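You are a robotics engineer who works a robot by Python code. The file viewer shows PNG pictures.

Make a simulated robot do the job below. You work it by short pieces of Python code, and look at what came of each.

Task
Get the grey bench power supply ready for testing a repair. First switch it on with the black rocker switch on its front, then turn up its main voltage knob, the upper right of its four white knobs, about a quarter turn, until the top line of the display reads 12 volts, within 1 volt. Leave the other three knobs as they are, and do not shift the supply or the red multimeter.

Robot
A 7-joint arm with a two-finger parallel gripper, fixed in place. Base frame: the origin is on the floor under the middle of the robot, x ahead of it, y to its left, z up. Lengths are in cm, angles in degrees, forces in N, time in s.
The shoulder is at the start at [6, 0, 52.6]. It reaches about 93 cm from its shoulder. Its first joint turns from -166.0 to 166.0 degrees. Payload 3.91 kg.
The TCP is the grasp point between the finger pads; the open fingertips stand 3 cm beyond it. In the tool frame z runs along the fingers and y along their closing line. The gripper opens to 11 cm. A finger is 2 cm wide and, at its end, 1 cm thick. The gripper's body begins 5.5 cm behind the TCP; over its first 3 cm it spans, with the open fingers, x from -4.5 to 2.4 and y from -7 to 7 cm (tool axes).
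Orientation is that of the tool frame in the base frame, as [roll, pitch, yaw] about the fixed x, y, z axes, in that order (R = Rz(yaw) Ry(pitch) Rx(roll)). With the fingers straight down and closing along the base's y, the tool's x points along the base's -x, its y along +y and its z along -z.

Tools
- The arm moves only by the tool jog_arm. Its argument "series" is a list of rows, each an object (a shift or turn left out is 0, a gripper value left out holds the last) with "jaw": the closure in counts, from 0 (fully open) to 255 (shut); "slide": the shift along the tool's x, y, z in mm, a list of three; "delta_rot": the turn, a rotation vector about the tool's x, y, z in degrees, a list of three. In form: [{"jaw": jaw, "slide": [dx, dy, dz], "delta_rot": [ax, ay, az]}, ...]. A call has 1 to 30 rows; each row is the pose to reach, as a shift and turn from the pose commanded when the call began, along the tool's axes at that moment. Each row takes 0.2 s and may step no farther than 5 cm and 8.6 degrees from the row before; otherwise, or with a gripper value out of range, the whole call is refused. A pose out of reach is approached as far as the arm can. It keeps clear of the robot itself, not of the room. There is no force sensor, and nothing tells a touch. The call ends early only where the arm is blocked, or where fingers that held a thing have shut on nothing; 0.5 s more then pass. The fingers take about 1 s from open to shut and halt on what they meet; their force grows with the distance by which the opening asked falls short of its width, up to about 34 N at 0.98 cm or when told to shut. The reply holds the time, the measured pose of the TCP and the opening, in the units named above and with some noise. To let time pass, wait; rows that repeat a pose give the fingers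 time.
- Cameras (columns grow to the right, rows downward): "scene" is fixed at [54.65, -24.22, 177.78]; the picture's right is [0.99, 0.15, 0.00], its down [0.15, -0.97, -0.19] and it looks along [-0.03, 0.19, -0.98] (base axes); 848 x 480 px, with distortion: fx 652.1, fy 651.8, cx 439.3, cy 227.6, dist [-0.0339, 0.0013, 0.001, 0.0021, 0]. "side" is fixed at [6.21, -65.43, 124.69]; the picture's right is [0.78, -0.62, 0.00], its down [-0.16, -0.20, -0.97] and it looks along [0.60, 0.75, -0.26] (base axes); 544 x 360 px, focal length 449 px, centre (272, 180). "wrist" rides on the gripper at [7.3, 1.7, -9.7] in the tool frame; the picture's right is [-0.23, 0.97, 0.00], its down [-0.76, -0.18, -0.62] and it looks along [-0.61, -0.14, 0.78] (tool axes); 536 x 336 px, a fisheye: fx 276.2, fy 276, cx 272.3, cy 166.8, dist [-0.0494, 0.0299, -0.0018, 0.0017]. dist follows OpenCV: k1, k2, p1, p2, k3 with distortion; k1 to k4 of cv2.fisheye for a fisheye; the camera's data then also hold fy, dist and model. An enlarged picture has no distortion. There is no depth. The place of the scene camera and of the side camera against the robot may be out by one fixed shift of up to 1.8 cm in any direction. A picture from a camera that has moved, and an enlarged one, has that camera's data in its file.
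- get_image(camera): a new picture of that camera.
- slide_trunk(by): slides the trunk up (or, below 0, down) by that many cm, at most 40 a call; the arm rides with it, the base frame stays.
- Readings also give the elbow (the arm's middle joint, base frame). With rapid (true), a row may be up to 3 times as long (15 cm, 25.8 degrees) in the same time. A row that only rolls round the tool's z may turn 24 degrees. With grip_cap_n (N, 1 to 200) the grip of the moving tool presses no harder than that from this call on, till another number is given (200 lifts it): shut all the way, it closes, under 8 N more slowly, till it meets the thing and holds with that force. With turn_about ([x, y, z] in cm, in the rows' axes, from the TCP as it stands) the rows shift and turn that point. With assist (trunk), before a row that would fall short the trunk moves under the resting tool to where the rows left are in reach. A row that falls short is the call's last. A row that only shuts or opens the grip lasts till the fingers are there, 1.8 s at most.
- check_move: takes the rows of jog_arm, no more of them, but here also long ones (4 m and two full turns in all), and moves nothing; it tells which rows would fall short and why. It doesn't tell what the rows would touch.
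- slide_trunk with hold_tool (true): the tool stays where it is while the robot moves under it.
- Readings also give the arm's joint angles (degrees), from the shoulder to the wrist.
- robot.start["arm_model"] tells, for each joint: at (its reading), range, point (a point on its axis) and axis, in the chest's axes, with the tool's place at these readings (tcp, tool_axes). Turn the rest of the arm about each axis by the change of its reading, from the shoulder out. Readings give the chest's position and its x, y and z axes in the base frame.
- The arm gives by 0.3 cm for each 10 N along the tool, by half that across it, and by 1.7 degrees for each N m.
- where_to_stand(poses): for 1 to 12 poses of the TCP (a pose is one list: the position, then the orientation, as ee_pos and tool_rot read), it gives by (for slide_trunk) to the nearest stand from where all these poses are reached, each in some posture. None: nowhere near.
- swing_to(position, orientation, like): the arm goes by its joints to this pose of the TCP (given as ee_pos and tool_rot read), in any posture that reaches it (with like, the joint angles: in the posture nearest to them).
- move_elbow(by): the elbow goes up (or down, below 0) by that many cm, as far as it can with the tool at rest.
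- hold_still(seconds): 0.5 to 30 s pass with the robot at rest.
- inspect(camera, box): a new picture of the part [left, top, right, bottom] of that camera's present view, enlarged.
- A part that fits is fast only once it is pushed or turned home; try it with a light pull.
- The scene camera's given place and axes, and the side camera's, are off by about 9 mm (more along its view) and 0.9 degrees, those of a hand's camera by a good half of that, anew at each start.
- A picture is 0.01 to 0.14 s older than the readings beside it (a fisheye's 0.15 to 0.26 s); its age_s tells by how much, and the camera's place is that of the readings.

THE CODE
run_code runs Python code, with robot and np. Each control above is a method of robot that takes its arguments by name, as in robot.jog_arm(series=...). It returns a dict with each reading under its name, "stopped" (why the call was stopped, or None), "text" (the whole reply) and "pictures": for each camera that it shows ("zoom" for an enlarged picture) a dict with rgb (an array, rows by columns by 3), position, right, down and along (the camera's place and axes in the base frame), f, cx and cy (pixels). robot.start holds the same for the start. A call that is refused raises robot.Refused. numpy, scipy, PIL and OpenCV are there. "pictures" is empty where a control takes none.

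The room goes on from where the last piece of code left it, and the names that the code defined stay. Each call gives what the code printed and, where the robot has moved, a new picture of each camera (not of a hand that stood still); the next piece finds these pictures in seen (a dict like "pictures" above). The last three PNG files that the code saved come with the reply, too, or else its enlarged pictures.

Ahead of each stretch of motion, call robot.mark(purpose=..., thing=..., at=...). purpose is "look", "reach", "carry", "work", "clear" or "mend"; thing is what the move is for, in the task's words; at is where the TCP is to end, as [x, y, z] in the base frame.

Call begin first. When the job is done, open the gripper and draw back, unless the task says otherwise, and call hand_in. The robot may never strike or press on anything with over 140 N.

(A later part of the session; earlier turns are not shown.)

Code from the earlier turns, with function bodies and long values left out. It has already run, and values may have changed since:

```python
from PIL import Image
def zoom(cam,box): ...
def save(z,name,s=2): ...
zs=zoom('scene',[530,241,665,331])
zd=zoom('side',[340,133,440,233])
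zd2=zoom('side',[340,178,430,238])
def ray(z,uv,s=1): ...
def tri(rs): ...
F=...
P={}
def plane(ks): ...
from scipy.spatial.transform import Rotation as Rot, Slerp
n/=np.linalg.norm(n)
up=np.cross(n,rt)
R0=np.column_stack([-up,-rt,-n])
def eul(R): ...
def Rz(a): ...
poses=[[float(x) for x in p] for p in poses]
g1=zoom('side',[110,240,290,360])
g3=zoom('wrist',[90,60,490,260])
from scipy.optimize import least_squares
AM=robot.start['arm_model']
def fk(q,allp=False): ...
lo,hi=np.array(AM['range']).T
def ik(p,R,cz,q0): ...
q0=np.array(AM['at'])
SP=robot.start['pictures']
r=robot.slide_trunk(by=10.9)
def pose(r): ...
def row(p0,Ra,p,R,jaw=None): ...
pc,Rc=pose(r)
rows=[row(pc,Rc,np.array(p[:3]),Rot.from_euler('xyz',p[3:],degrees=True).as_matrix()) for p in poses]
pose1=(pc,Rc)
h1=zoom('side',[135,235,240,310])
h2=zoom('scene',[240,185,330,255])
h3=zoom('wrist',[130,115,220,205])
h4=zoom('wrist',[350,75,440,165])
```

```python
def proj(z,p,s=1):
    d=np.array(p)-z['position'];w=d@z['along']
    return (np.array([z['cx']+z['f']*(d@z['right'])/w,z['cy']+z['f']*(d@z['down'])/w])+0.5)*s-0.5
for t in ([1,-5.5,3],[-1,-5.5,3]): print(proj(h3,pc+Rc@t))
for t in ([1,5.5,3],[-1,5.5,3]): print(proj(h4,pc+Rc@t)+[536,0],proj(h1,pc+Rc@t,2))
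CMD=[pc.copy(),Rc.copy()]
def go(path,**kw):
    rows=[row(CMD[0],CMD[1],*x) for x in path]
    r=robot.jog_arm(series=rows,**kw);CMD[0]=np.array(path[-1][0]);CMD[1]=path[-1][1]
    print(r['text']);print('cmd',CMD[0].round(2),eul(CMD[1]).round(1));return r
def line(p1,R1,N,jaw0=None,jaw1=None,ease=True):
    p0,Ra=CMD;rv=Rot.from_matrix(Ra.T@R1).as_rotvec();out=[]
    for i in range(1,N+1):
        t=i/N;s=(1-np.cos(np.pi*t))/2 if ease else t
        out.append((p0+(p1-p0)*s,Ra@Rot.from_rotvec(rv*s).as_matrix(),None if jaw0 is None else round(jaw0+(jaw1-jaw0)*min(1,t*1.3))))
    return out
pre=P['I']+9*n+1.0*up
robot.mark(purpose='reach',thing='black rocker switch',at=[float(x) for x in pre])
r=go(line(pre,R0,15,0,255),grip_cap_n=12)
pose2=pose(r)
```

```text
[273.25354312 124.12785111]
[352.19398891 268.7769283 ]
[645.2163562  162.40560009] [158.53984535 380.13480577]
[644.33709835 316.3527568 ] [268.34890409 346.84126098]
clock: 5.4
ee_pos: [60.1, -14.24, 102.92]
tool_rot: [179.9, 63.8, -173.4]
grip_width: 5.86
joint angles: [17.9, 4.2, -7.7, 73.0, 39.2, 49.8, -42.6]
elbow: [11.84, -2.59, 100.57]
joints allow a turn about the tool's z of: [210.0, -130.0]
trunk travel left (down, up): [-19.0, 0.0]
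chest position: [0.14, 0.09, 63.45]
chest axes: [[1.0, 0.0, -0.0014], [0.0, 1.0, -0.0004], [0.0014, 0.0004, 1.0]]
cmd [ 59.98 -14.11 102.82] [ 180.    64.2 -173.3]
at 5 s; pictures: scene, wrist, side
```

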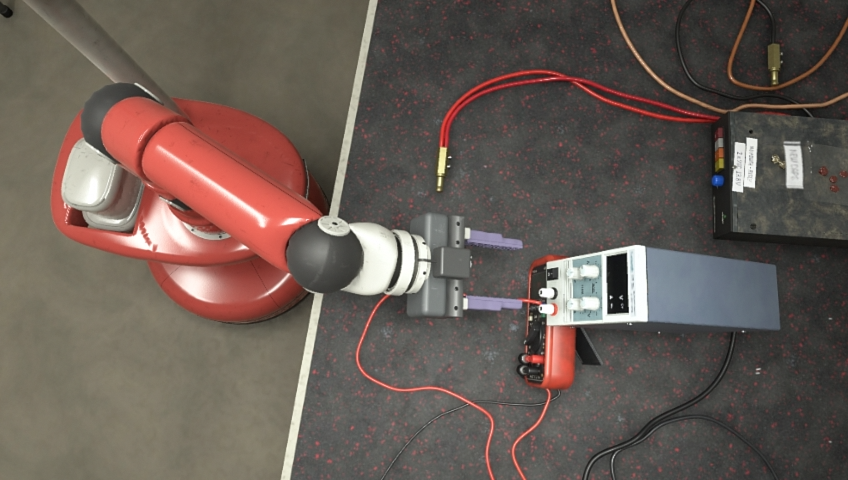

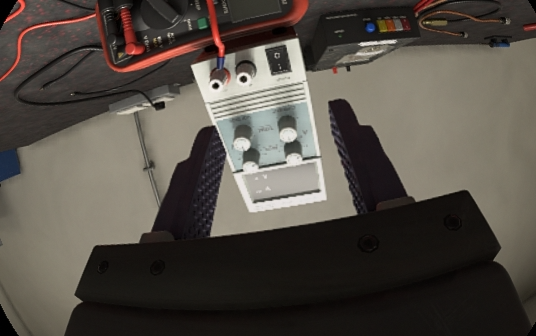

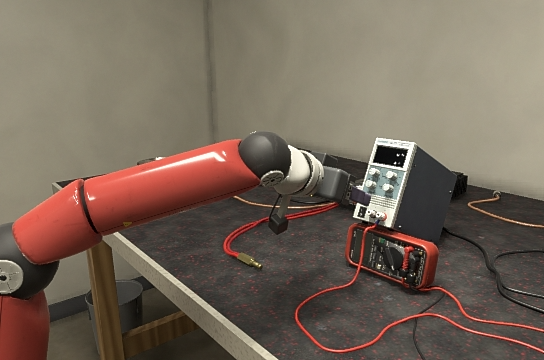

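```python
rr=robot.get_image(camera='wrist');print(rr['text'],rr.keys())
w2=zoom('wrist',[170,30,360,220]); s2=zoom('scene',[440,215,640,328]); d2=zoom('side',[310,165,410,231])
save(w2,'a.png',3);save(s2,'b.png',2);save(d2,'c.png',3)
```

```text
taken dict_keys(['stopped', 'text', 'taken', 'pictures'])
2.42 times; it has a 668.9 290.5 393.1
4.23 times; it has a 2760.4 -3.0 54.7
5.44 times; it has a 2440.4 -206.7 82.1
at 7 s; pictures: a.png, b.png, c.png
```

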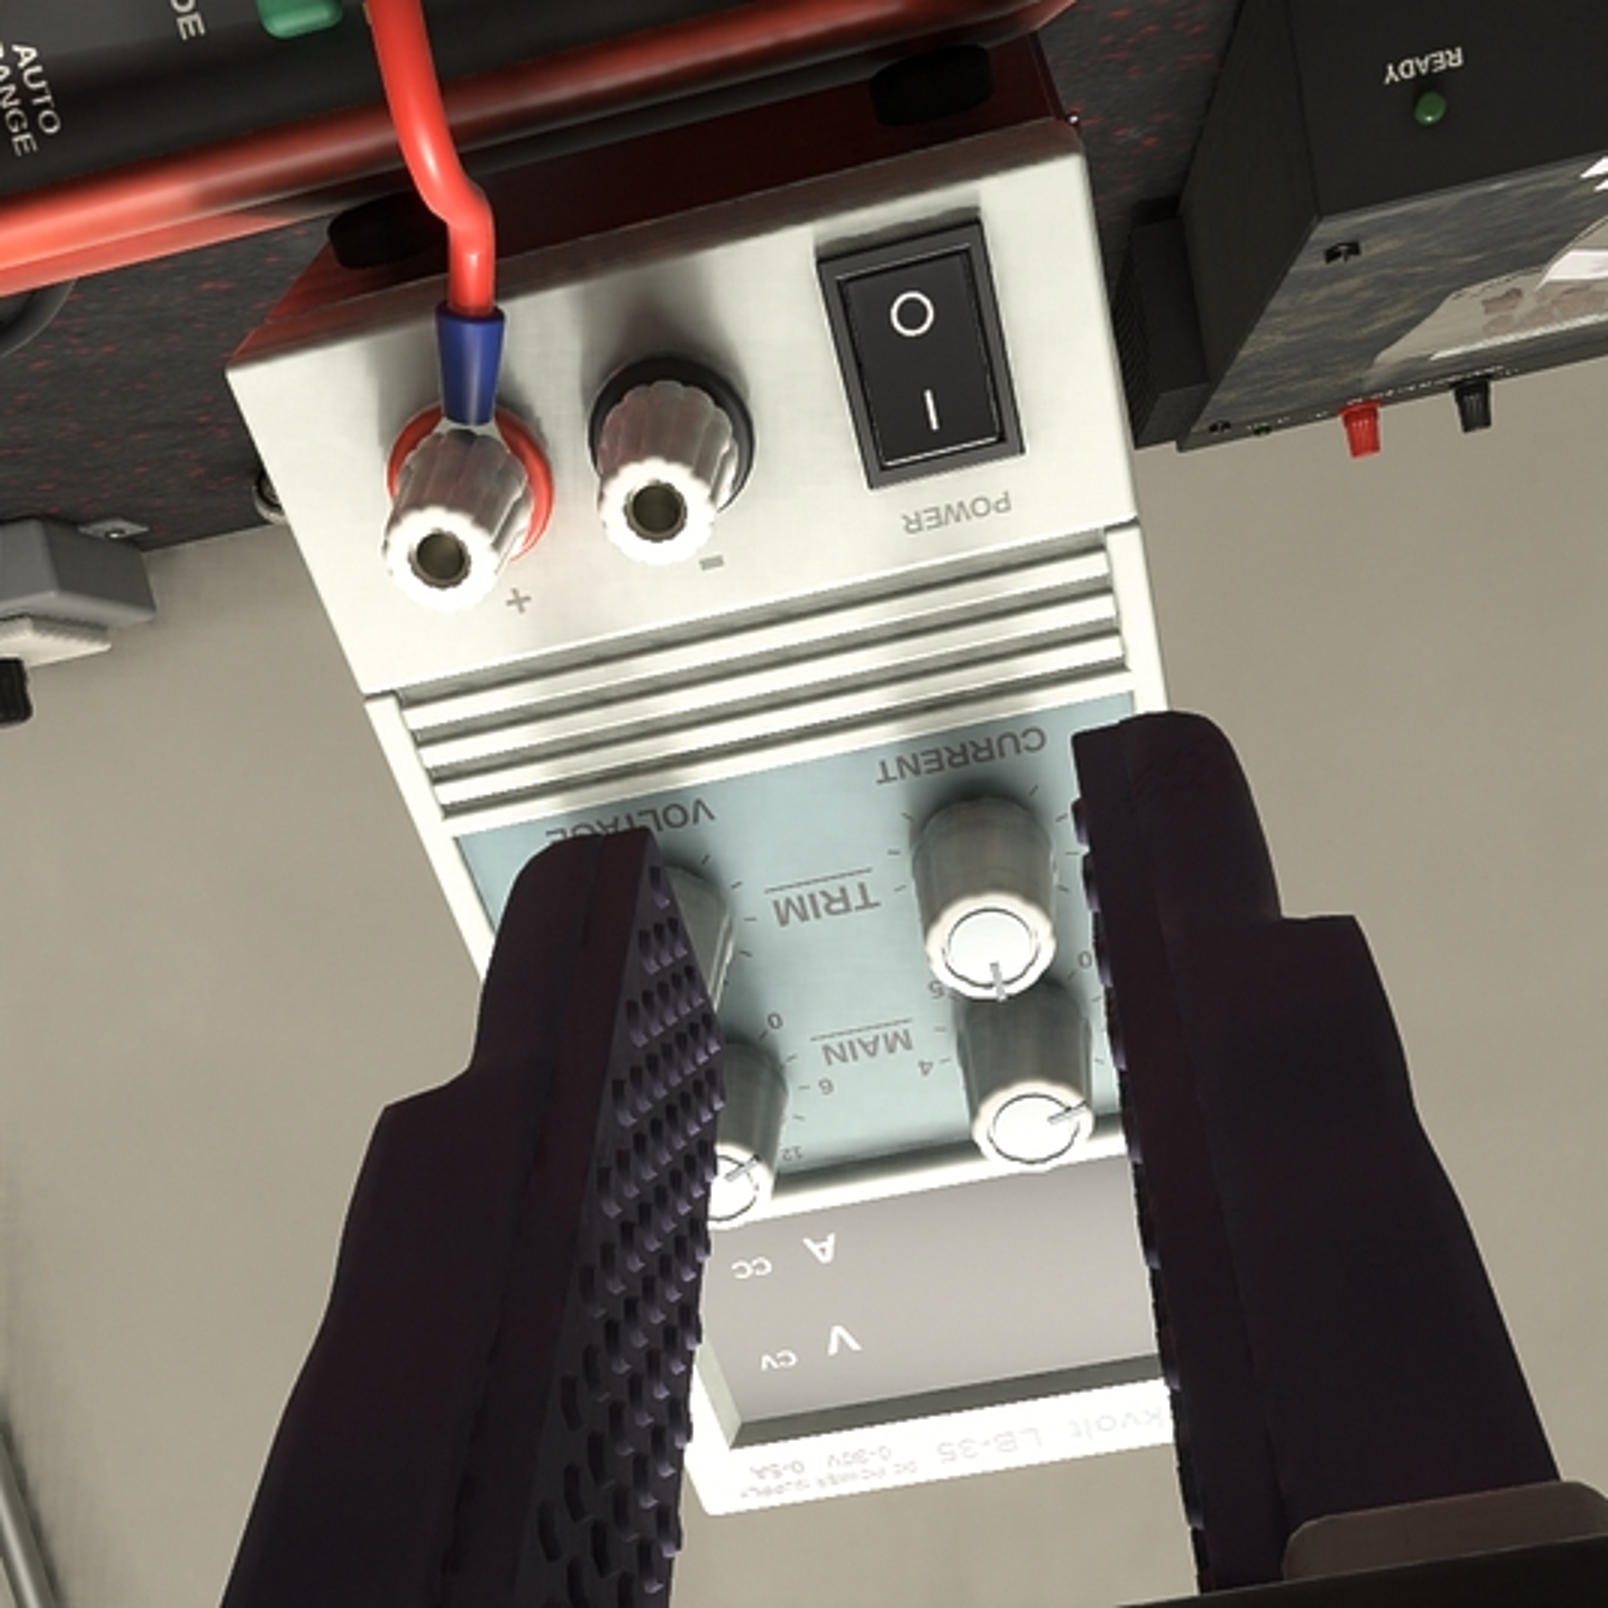

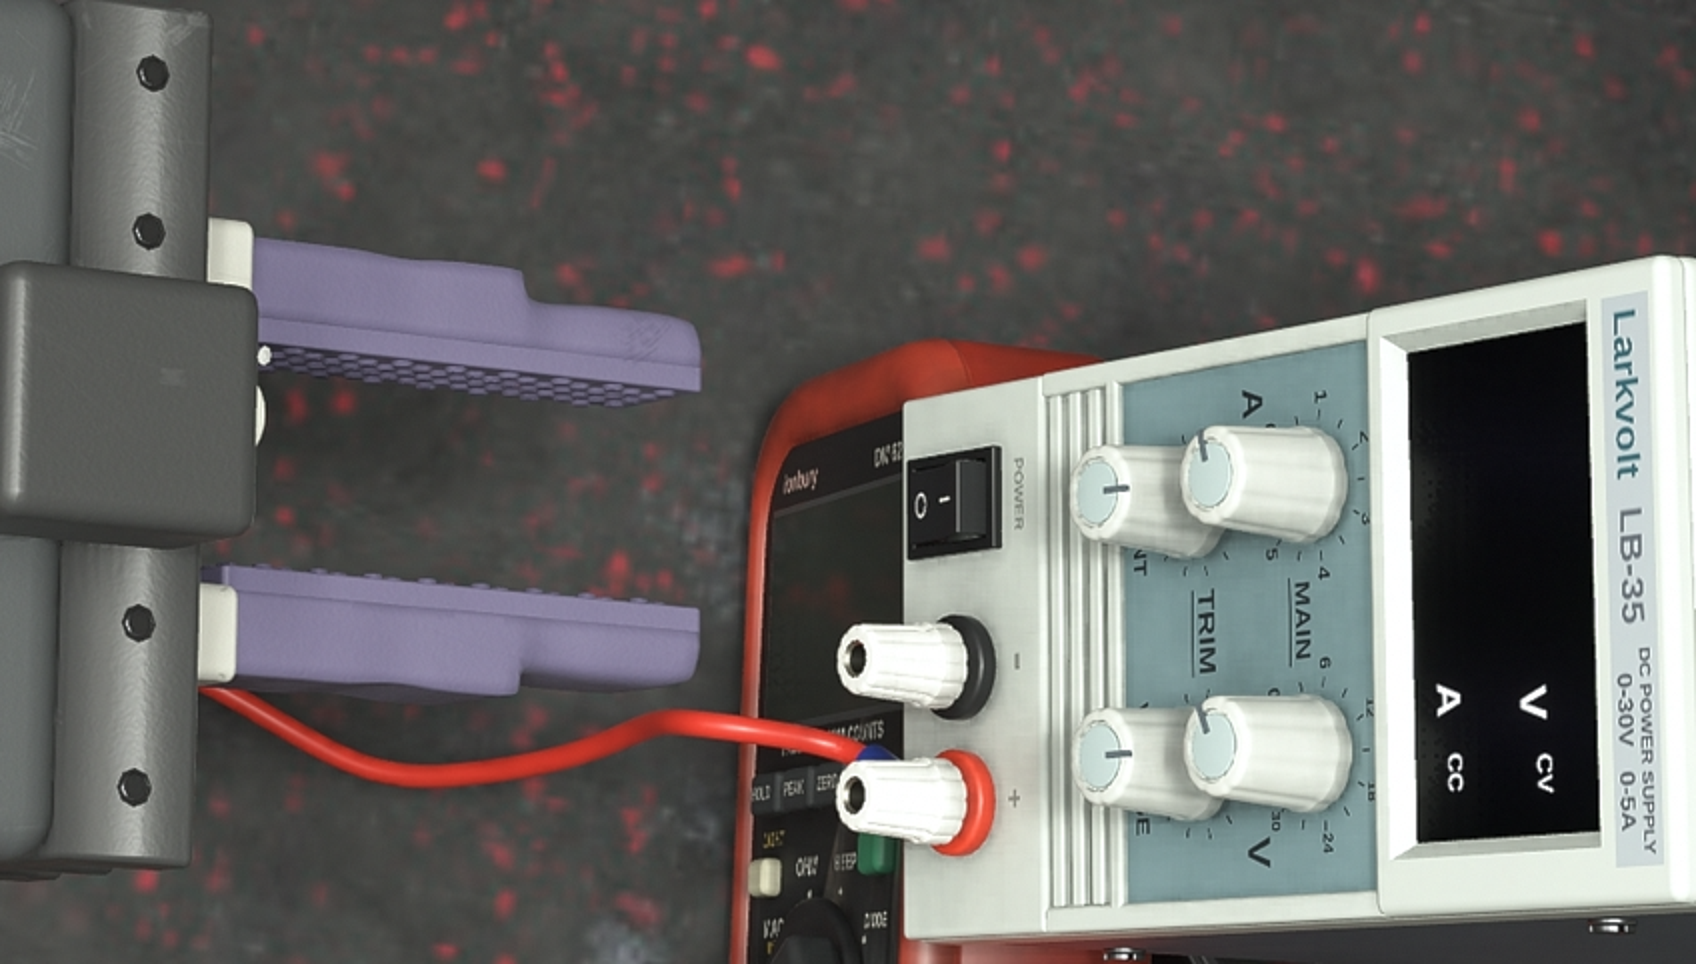

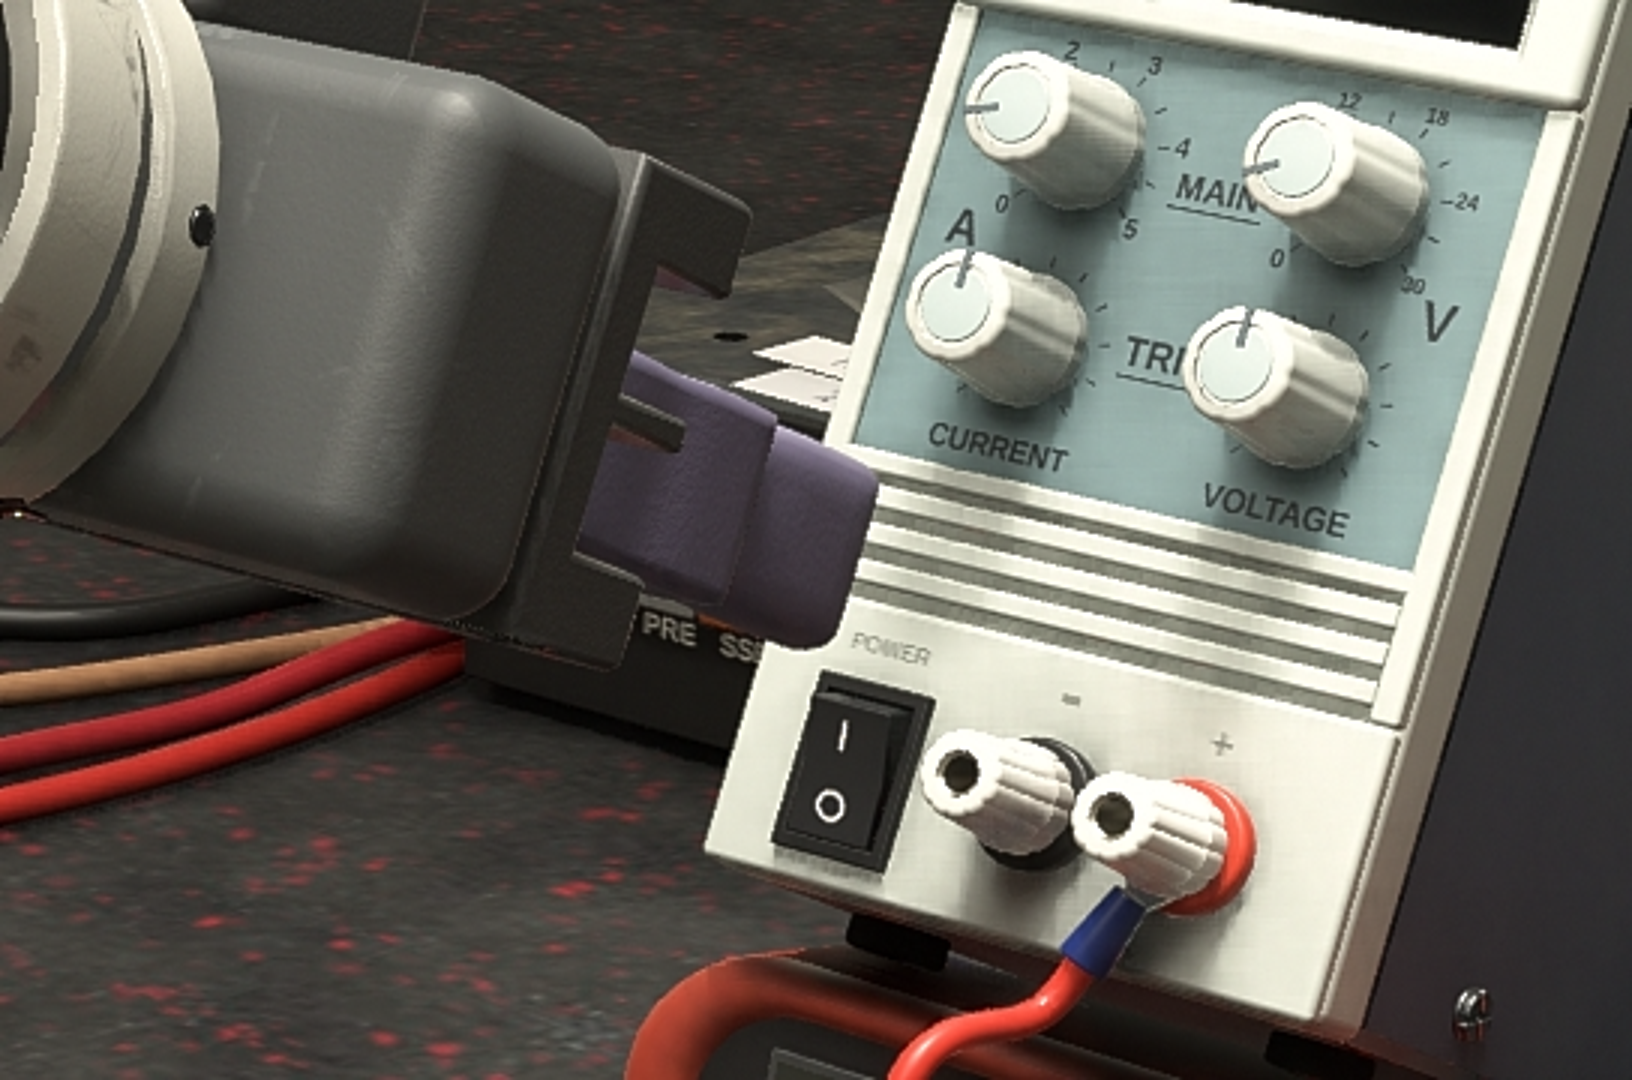

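```python
pose0=pose(robot.start)
# observations: (cam, picture, scale, uv, target); target = panel feature name or ('t',pose,fn)
OBS=[]
for k,(a,w,b) in F.items():
    if k in('fTL','fTR','fBL','fBR','BL','BR','s1','s2'): continue
    OBS+=[('scene',zs,2,a,k,None),('side',zd if w=='b' else zd2,3,b,k,None)]
W2={'O':(911,313),'I':(932,410),'pB':(657,511),'pR':(440,558),'minus':(711,563),'plus':(518,601),'POWER':(957,513),'tA':(989,948),'kA':(1033,1128),'n4':(926,1067),'n5':(937,990),'dA':(821,1248),'dV':(843,1340),'cc':(752,1269),'cv':(778,1360)}
POSES={0:pose0,1:pose1,2:pose2}
for k,uv in W2.items(): OBS.append(('wrist',w2,3,uv,k,2))
for k,uv in {'kV':(1294,156),'kA':(1013,104),'tV':(1234,367),'tA':(955,305),'n4':(1182,148),'n5':(1130,229),'n24':(1467,203)}.items(): OBS.append(('side',d2,3,uv,k,None))
GAP={'open':11.02}
def tip(sx,sy,g): return ('tip',sx,sy,g)
def scr(sx,i): return ('scr',sx,i)
OBS+=[('wrist',h3,1,(283,143),tip(1,-1,'open'),1),('wrist',h3,1,(359,283),tip(-1,-1,'open'),1),('wrist',h4,1,(137,172),tip(1,1,'open'),1),('wrist',h4,1,(136,322),tip(-1,1,'open'),1),
('side',h1,2,(285,398),tip(1,1,'open'),1),('side',h1,2,(388,366),tip(-1,1,'open'),1),('side',g1,2,(338,562),tip(1,1,'open'),0),('side',g1,2,(397,541),tip(-1,1,'open'),0),
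('scene',s2,2,(700,389),tip(-1,1,'a'),2),('scene',s2,2,(699,608),tip(-1,-1,'a'),2),('wrist',w2,3,(648,827),tip(1,-1,'b'),2),('wrist',w2,3,(1072,734),tip(1,1,'b'),2)]
for i,uv in zip((3,2,1,0),[(152,73),(148,231),(138,622),(134,787)]): OBS.append(('scene',s2,2,uv,scr(-1,i),2))
for i,uv in enumerate([(48,803),(207,782),(667,721),(896,690)]): OBS.append(('wrist',g3,2,uv,scr(1,i),0))
for i,uv in zip((3,2,1,0),[(278,294),(312,326),(401,404),(440,439)]): OBS.append(('side',g1,2,uv,scr(1,i),0))
OBS+=[('side',h1,2,(384,47),scr(1,1),1),('side',h1,2,(448,89),scr(1,0),1),('scene',h2,1,(499,213),scr(-1,0),1),('scene',h2,1,(520,100),scr(-1,1),1)]
# nominal wrist mount
def camR(z): return np.column_stack([z['right'],z['down'],z['along']])
Wp=np.mean([POSES[i][1].T@(z['position']-POSES[i][0]) for i,z in((0,g3),(1,h3),(2,w2))],0)
WR=Rot.from_matrix([POSES[i][1].T@camR(z) for i,z in((0,g3),(1,h3),(2,w2))]).mean().as_matrix();print(Wp)
def bundle(verbose=True):
    names=sorted({o[4] for o in OBS if isinstance(o[4],str)});gn=sorted({o[4][3] for o in OBS if o[4][0]=='tip'}-set(GAP));pn=sorted(POSES)
    x0=np.r_[np.zeros(21),[1.0,0.05,2.1,2.7,4.9,-6.5],np.ones(len(gn))*3,np.zeros(6*len(pn)),np.concatenate([P.get(k,P['minus']) for k in names])]
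    i1=27+len(gn);i2=i1+6*len(pn)
    def un(x):
        ps={k:(POSES[k][0]+x[i1+6*j:i1+6*j+3],POSES[k][1]@Rot.from_rotvec(x[i1+6*j+3:i1+6*j+6],degrees=True).as_matrix()) for j,k in enumerate(pn)}
        cs={c:(x[6*j:6*j+3],Rot.from_rotvec(x[6*j+3:6*j+6],degrees=True).as_matrix()) for j,c in enumerate(('scene','side','wrist'))}
        return ps,cs,{**GAP,**dict(zip(gn,x[27:i1]))},dict(zip(names,x[i2:].reshape(-1,3)))
    def f(x):
        ps,cs,gs,pts=un(x);hw,bump,a,b1,b2,c=x[21:27];res=[]
        for cam,z,s,uv,t,pi in OBS:
            if isinstance(t,str): X=pts[t]
            else:
                loc=[t[1]*hw,t[2]*(gs[t[3]]/2+bump),3.0] if t[0]=='tip' else [t[1]*a,(-b2,-b1,b1,b2)[t[2]],c]
                X=ps[pi][0]+ps[pi][1]@loc
            if cam=='wrist': o=ps[pi][0]+ps[pi][1]@(Wp+cs[cam][0]);R=ps[pi][1]@WR@cs[cam][1]
            else: o=z['position']+cs[cam][0];R=camR(z)@cs[cam][1]
            d=R.T@(X-o);u=(np.array(uv)+.5)/s-.5
            e=(d[:2]/d[2]-(u-[z['cx'],z['cy']])/z['f'])*d[2]
            res+=list(e/(0.02 if cam=='wrist' else 0.03))
        sh=x[18:21]
        res+=list((x[0:3]-sh)/0.7)+list(x[3:6]/0.6)+list((x[6:9]-sh)/0.7)+list(x[9:12]/0.6)+list(x[12:15]/0.35)+list(x[15:18]/0.4)+list(sh/0.9)+[(hw-1)/0.05,(bump-.05)/.05]
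        for j in range(len(pn)): res+=list(x[i1+6*j:i1+6*j+3]/0.05)+list(x[i1+6*j+3:i1+6*j+6]/0.12)
        return np.array(res)
    s=least_squares(f,x0,loss='soft_l1',f_scale=2);ps,cs,gs,pts=un(s.x)
    C=np.linalg.inv(s.jac.T@s.jac);sd=np.sqrt(np.diag(C))[i2:].reshape(-1,3)
    print('cost',s.cost,len(s.fun),s.x[:i1].round(2))
    for j,o in enumerate(OBS):
        if np.abs(s.fun[2*j:2*j+2]).max()>2.2: print('big',o[0],o[3:],s.fun[2*j:2*j+2].round(1))
    for k in('I','kV'): print(k,pts[k].round(2),sd[names.index(k)].round(2))
    return ps,cs,gs,pts
ps,cs,gs,Q=bundle()
def frame(Q):
    groups=[['minus','plus','POWER','LB','Lark'],['kV','kA','tV','tA'],['lV','lA','n24','n4','n5'],['pB','pR'],['dV','dA','cv','cc']]
    X=np.vstack([np.array([Q[k] for k in g])-np.mean([Q[k] for k in g],0) for g in groups])
    n=np.linalg.svd(X)[2][2];n*=np.sign(n[2]);rt=np.cross([0,0,1],n);rt/=np.linalg.norm(rt);return n,rt,np.cross(n,rt)
n,rt,up=frame(Q);print(n,rt,up, Q['kV']-Q['kA'],Q['lV']-Q['lA'])
def loc(p): d=p-Q['minus'];return np.round([d@rt,d@up,d@n],2)
for k in Q: print(k,loc(Q[k]))
print('tip',loc(ps[2][0]+ps[2][1]@[0,0,3]))
```

```text
[ 7.2226039   1.80420717 -9.64192025]
cost 24.52860302861113 229 [-0.84 -0.63 -0.09  0.    0.96  0.02 -1.06  0.79  0.62 -0.32 -0.37  0.74
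  0.07 -0.18  0.01  0.11 -0.26  0.22 -0.74  0.06  0.2   0.97  0.1   2.34
  2.52  4.6  -6.44  2.83  2.84]
big side ((338, 562), ('tip', 1, 1, 'open'), 0) [-1.3  3. ]
I [ 67.38 -12.62  97.67] [0.07 0.05 0.06]
kV [ 70.03 -16.43 104.83] [0.07 0.06 0.07]
[-0.89594944 -0.10950205  0.43044616] [ 0.12131628 -0.9926139   0.        ] [0.42726684 0.05222013 0.90261625] [ 0.39738455 -3.58486322  0.01703126] [ 0.75574744 -6.08947967 -0.02235485]
I [-2.42 -1.07  0.46]
LB [-0.25 12.54  0.  ]
Lark [-2.380e+00  1.253e+01  1.000e-02]
O [-2.42 -1.88  0.31]
POWER [-2.42  0.07 -0.02]
cc [ 2.1   8.98 -0.2 ]
cv [ 2.21 10.61 -0.25]
dA [ 1.16  8.86 -0.22]
dV [ 1.29 10.45 -0.25]
kA [-1.92  6.32  1.54]
kV [1.69 6.32 1.58]
lA [-3.17  5.08 -0.19]
lV [ 2.97  5.07 -0.21]
minus [0. 0. 0.]
n24 [ 2.88  6.45 -0.23]
n4 [-0.71  6.46 -0.23]
n5 [-1.06  5.43 -0.21]
pB [-0.   -1.23  1.95]
pR [ 1.96 -1.28  1.96]
plus [ 1.96 -0.07  0.01]
tA [-1.91  3.94  1.57]
tV [1.67 3.91 1.55]
tip [-1.69  0.45  6.41]
at 7 s; pictures: none, as the robot has not moved
```

```python
s3=zoom('scene',[440,215,640,328])
```

```text
4.23 times; it has a 2760.4 -3.0 54.7
at 9 s; pictures: 032_zoom.png
```

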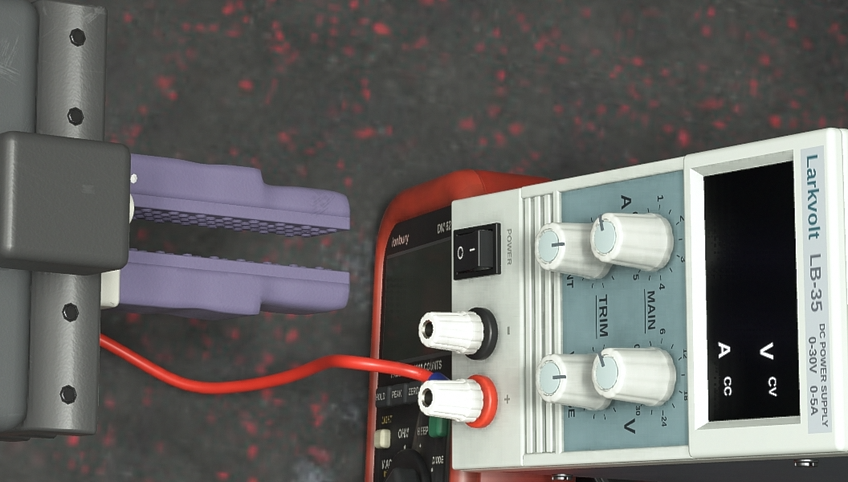

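```python
R0=np.column_stack([-up,-rt,-n])
def L(a,b,c): return Q['minus']+a*rt+b*up+c*n
CMD[0],CMD[1]=ps[2][0].copy(),ps[2][1].copy()
tgt=L(-2.45,-0.2,1.4+3)
robot.mark(purpose='reach',thing='black rocker switch',at=[float(x) for x in tgt])
r=go(line(tgt,R0,7,255,255),grip_cap_n=200)
POSES[3]=pose(r);print('tip',loc(POSES[3][0]+POSES[3][1]@[0,0,3]))
w3=zoom('wrist',[190,50,350,210]); s3=zoom('scene',[470,235,612,315]); d3=zoom('side',[320,172,410,232])
save(w3,'a.png',2);save(s3,'b.png',2);save(d3,'c.png',3)
```

```text
clock: 11.2
ee_pos: [64.14, -13.4, 100.19]
tool_rot: [-179.7, 64.7, -172.6]
grip_width: 0.0
joint angles: [16.3, 7.9, -6.1, 73.5, 40.2, 44.1, -44.0]
elbow: [14.36, -2.79, 100.32]
joints allow a turn about the tool's z of: [220.0, -130.0]
trunk travel left (down, up): [-19.0, 0.0]
chest position: [0.16, 0.09, 63.45]
chest axes: [[1.0, 0.0, -0.0017], [0.0, 1.0, -0.0004], [0.0017, 0.0004, 1.0]]
cmd [ 64.21 -12.97 100.15] [ 180.    64.5 -173. ]
tip [-2.04 -0.21  1.53]
3.01 times; it has a 831.3 275.9 395.9
5.96 times; it has a 3888.7 -183.2 -42.0
6.00 times; it has a 2691.6 -286.0 48.0
at 11 s; pictures: scene, wrist, side, a.png, b.png, c.png
```

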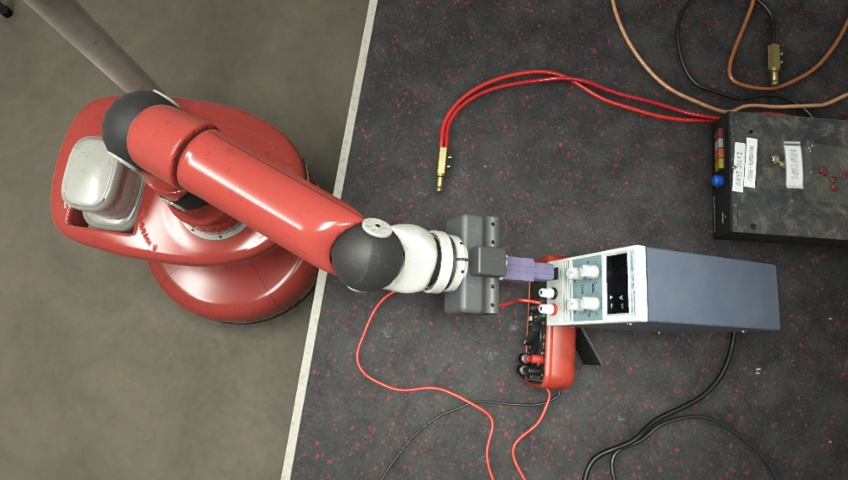

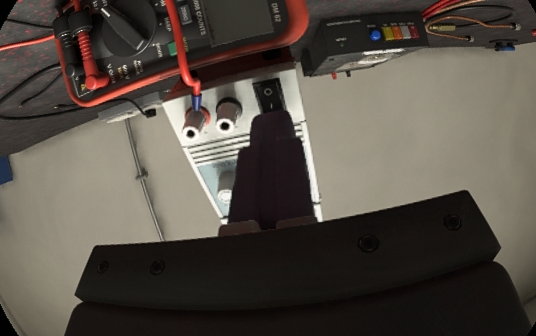

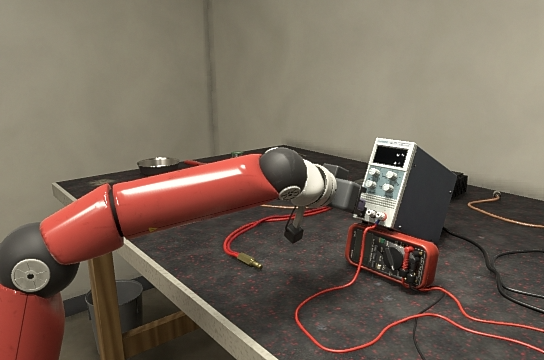

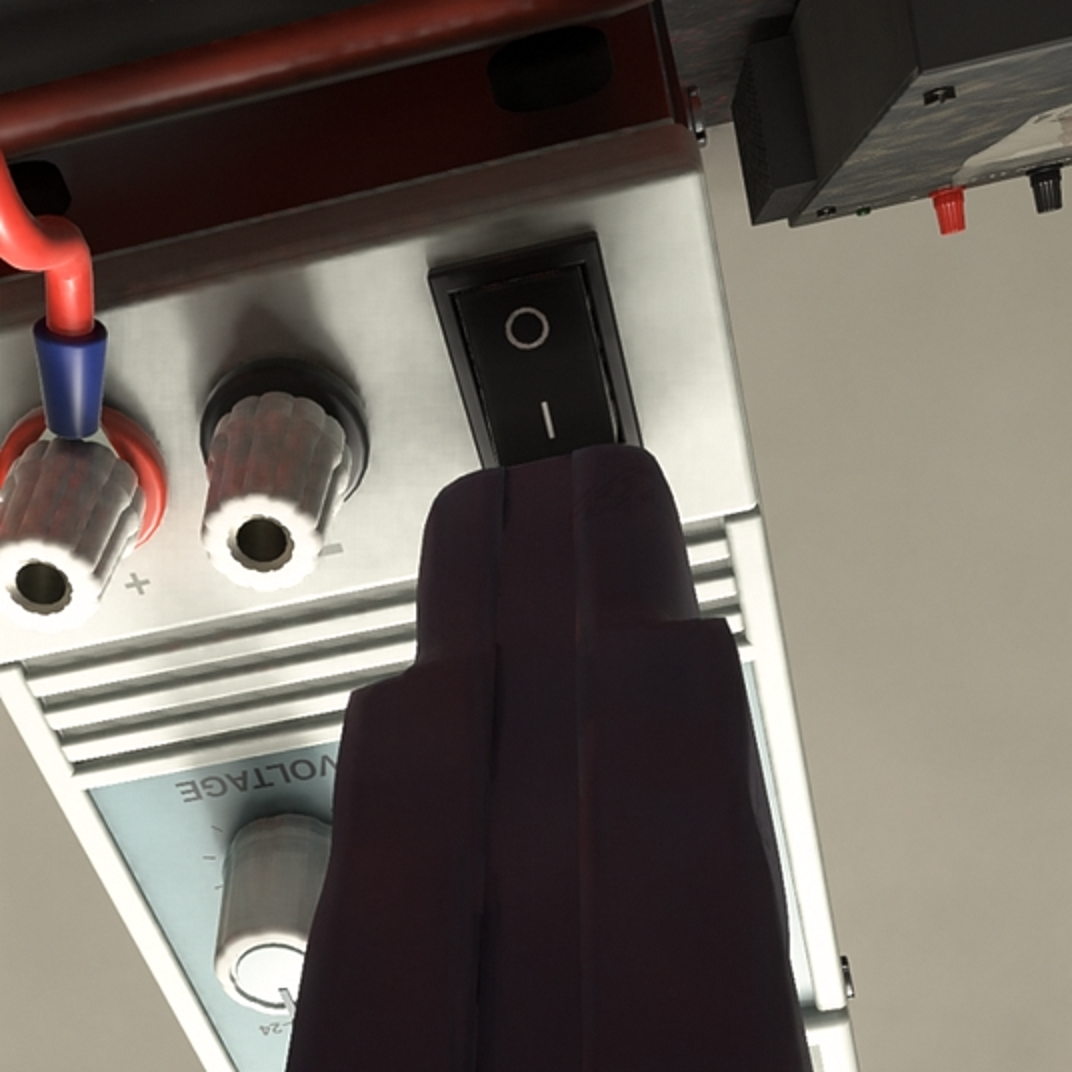

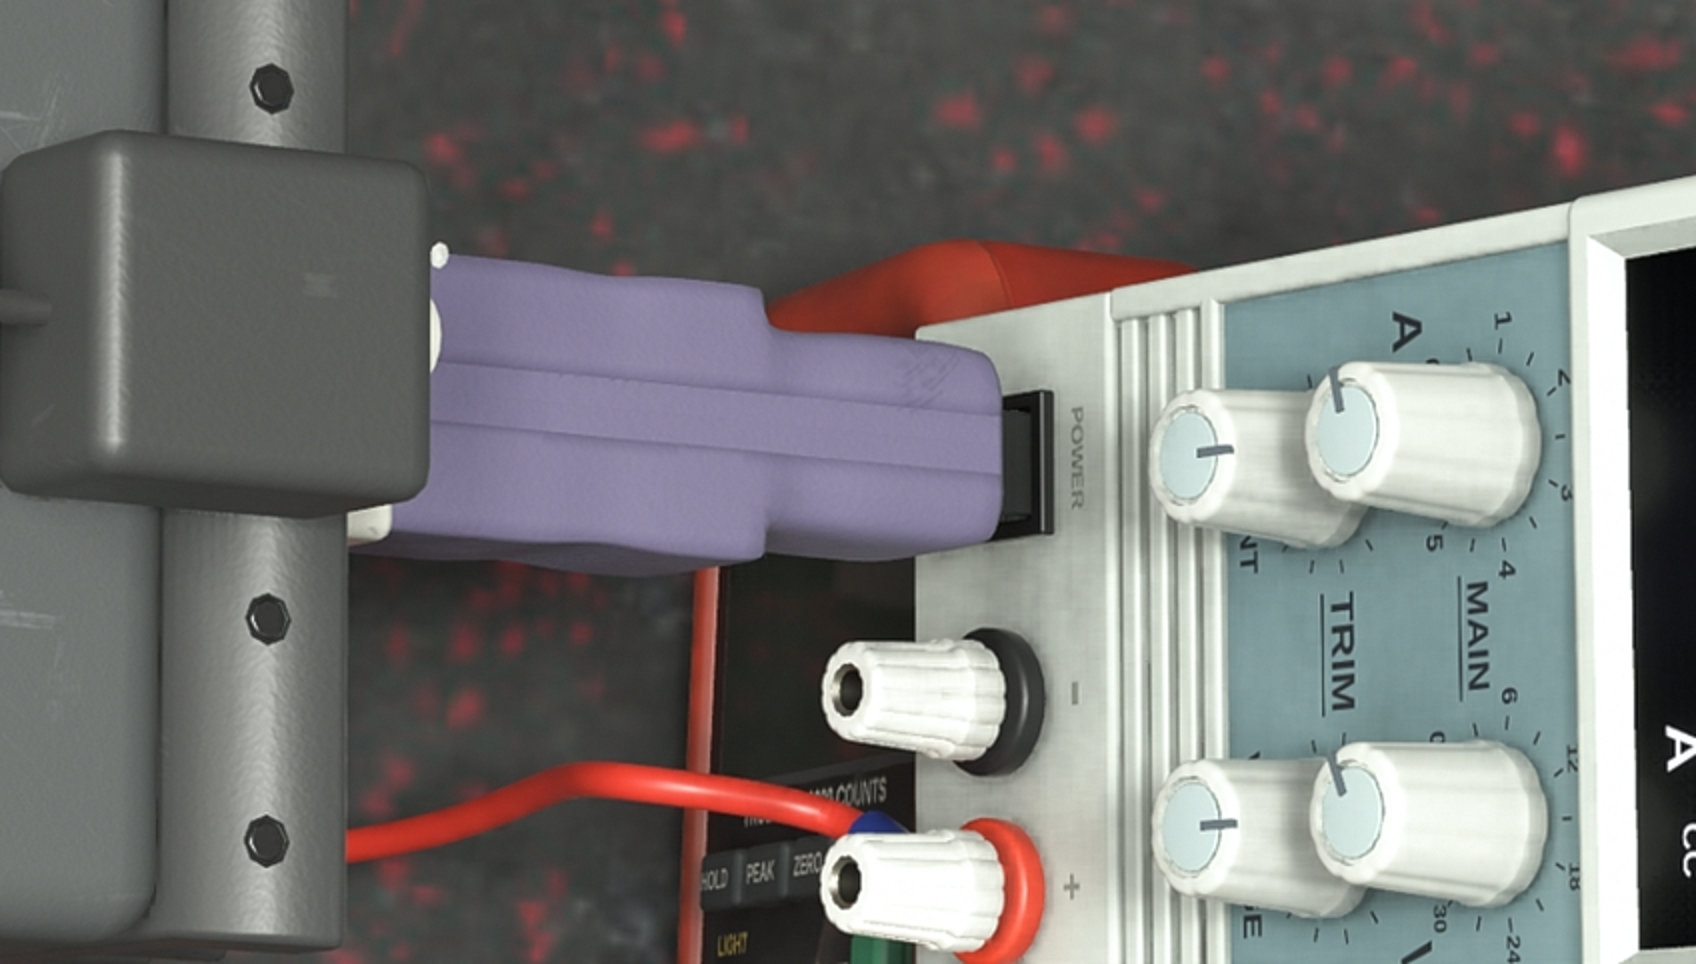

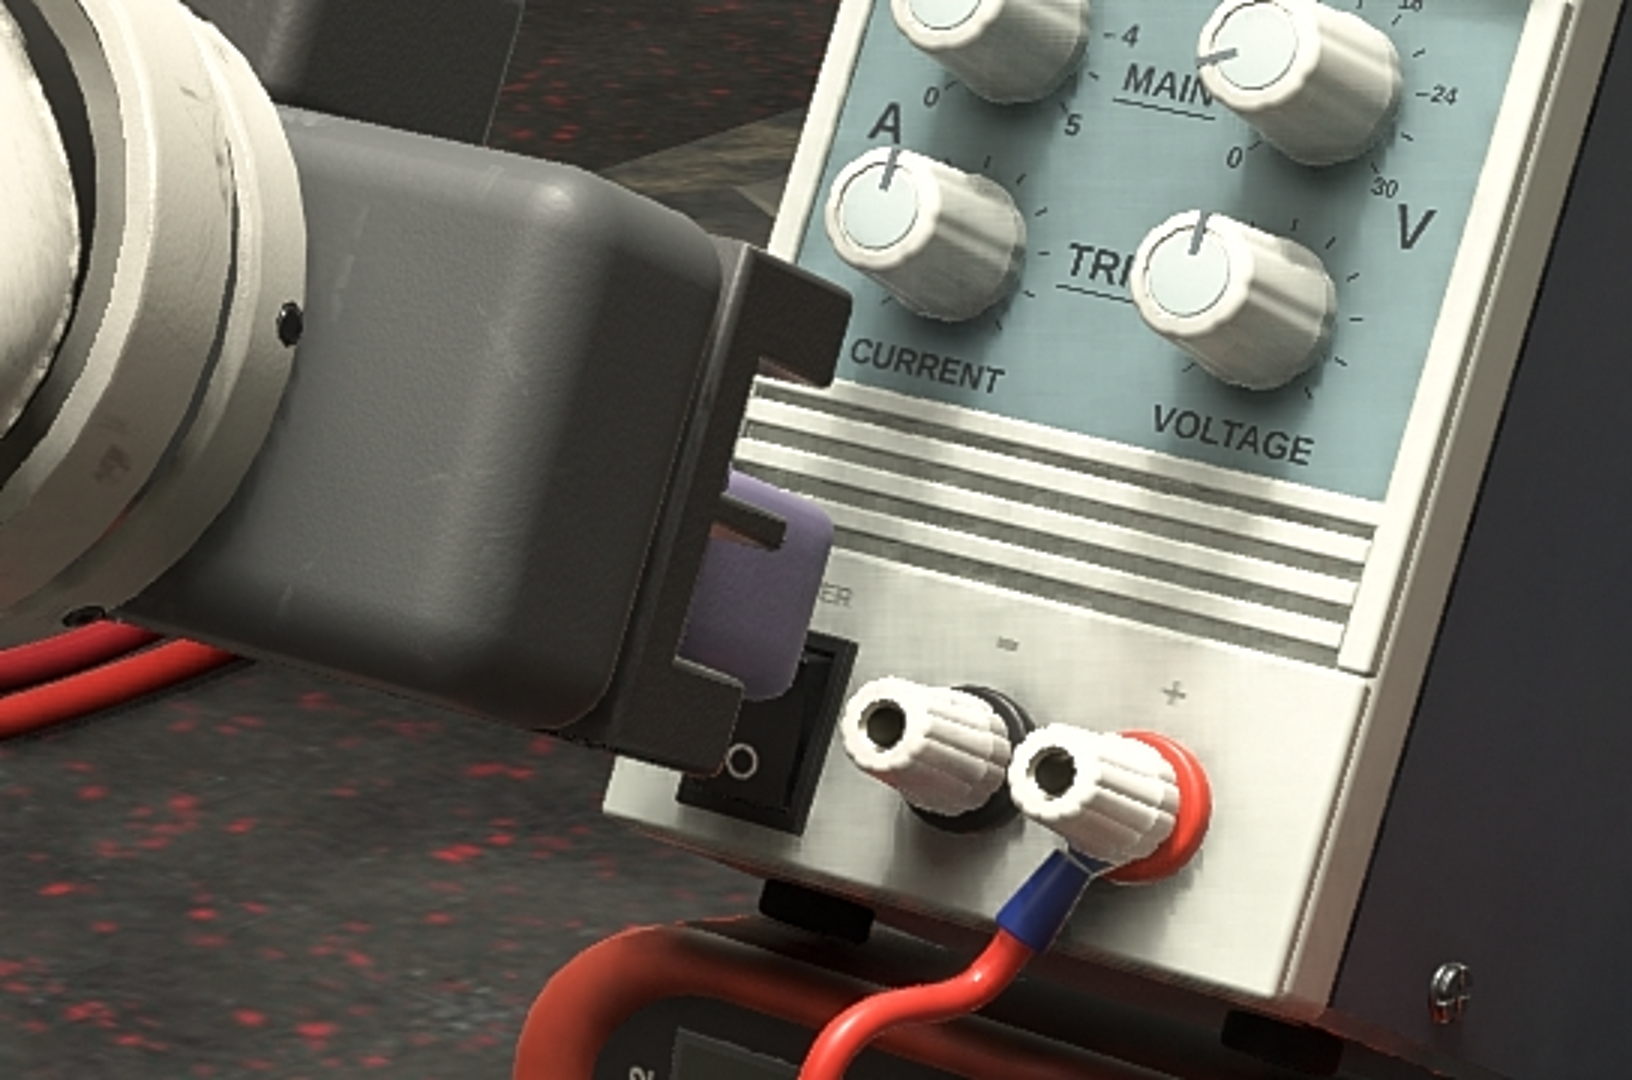

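```python
def avgpose(N=6):
    zz=[robot.get_image(camera='wrist')['pictures']['wrist'] for i in range(N)]
    Rs=[Rot.from_matrix(camR(z)).as_matrix()@WR.T for z in zz];pp=np.array([z['position']-R@Wp for z,R in zip(zz,Rs)])
    print('sd',pp.std(0).round(3),'mean',pp.mean(0).round(2),eul(Rot.from_matrix(Rs).mean().as_matrix()).round(2))
    return pp.mean(0),Rot.from_matrix(Rs).mean().as_matrix()
POSES[3]=avgpose()
GAP['shut']=0
for k,uv in {'O':(527,328),'I':(547,419),'pB':(261,543),'pR':(39,586),'plus':(137,583)}.items(): OBS.append(('wrist',w3,2,uv,k,3))
OBS+=[('wrist',w3,2,(539,459),tip(1,0,'shut'),3),('scene',s3,2,(1002,444),tip(-1,0,'shut'),3)]
for i,uv in zip((2,1,0),[(271,88),(268,619),(266,841)]): OBS.append(('scene',s3,2,uv,scr(-1,i),3))
ps,cs,gs,Q=bundle();n,rt,up=frame(Q);print(n)
for k in ('I','O','kV','tV','pB'): print(k,loc(Q[k]))
for i in (2,3): print('tip',loc(ps[i][0]+ps[i][1]@[0,0,3]),(ps[i][0]-POSES[i][0]).round(2))
```

```text
sd [0. 0. 0.] mean [ 64.12 -13.08 100.2 ] [-179.93   64.58 -172.85]
cost 26.342047646552555 255 [-0.82 -0.59 -0.16 -0.02  0.94  0.05 -1.07  0.8   0.56 -0.28 -0.37  0.72
  0.07 -0.18  0.03  0.07 -0.26  0.22 -0.73  0.07  0.15  0.97  0.09  2.34
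  2.52  4.6  -6.42  2.84  2.85]
big side ((338, 562), ('tip', 1, 1, 'open'), 0) [-1.4  3. ]
I [ 67.33 -12.64  97.7 ] [0.05 0.04 0.04]
kV [ 69.99 -16.44 104.84] [0.06 0.05 0.05]
[-0.89601969 -0.10962228  0.4302693 ]
I [-2.41 -1.07  0.46]
O [-2.42 -1.88  0.31]
kV [1.69 6.32 1.57]
tV [1.67 3.9  1.55]
pB [-0.01 -1.23  1.95]
tip [-1.7   0.44  6.39] [-0.02  0.01  0.01]
tip [-2.37 -0.2   1.43] [ 0.03  0.01 -0.02]
at 11 s; pictures: none, as the robot has not moved
```

```python
def cal(cam,z,pi=None):
    if cam=='wrist':
        pp=ps[pi] if not isinstance(pi,tuple) else pi
        o=pp[0]+pp[1]@(Wp+cs[cam][0]);R=pp[1]@WR@cs[cam][1]
    else: o=z['position']+cs[cam][0];R=camR(z)@cs[cam][1]
    return {**z,'position':o,'right':R[:,0],'down':R[:,1],'along':R[:,2]}
for nm,a,w,c in (('topL',(368,299),(997,438),(364,535)),('topR',(373,392),(885,464),(448,556)),('botL',(312,313),(962,255),(333,681)),('botR',(313,405),(847,281),(420,704))):
    p,e=tri([ray(cal('scene',zs),a,2),ray(cal('wrist',w2,2),w,3),ray(cal('side',zd2),c,3)]);print(nm,loc(p),np.round(e,2))
```

```text
topL [-2.93 -0.72  0.5 ] [0.03 0.03 0.05]
topR [-1.88 -0.71  0.47] [0.01 0.03 0.02]
botL [-2.96 -2.25  0.2 ] [0.02 0.03 0.03]
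botR [-1.9  -2.26  0.19] [0.01 0.03 0.02]
at 11 s; pictures: none, as the robot has not moved
```

```python
CMD[0],CMD[1]=ps[3][0].copy(),ps[3][1].copy()
tgt=CMD[0]-0.03*rt+0.12*up-1.14*n
robot.mark(purpose='work',thing='black rocker switch',at=[float(x) for x in tgt])
r=go(line(tgt,CMD[1],7))
POSES[4]=avgpose(1);print('tip',loc(POSES[4][0]+POSES[4][1]@[0,0,3]))
w4=zoom('wrist',[225,70,315,160]); s4=zoom('scene',[530,241,665,331]); d4=zoom('side',[340,133,440,233])
save(w4,'a.png',2);save(s4,'b.png',1);save(d4,'c.png',2)
```

```text
clock: 12.7
ee_pos: [65.19, -12.88, 99.78]
tool_rot: [-179.7, 64.8, -172.5]
grip_width: 0.0
joint angles: [15.8, 9.2, -5.9, 72.6, 39.9, 43.4, -43.5]
elbow: [15.05, -2.88, 99.69]
joints allow a turn about the tool's z of: [220.0, -130.0]
trunk travel left (down, up): [-19.0, 0.0]
chest position: [0.14, 0.09, 63.45]
chest axes: [[1.0, -0.0001, -0.0014], [0.0001, 1.0, -0.0003], [0.0014, 0.0003, 1.0]]
cmd [ 65.22 -12.92  99.81] [-180.    64.6 -172.8]
sd [0. 0. 0.] mean [ 65.17 -12.81  99.79] [-179.79   64.68 -172.89]
tip [-2.51 -0.11  0.32]
5.58 times; it has a 1540.2 281.8 573.4
5.34 times; it has a 3479.9 -421.7 -71.4
3.60 times; it has a 1614.9 -152.8 169.2
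at 13 s; pictures: scene, wrist, side, a.png, b.png, c.png
```

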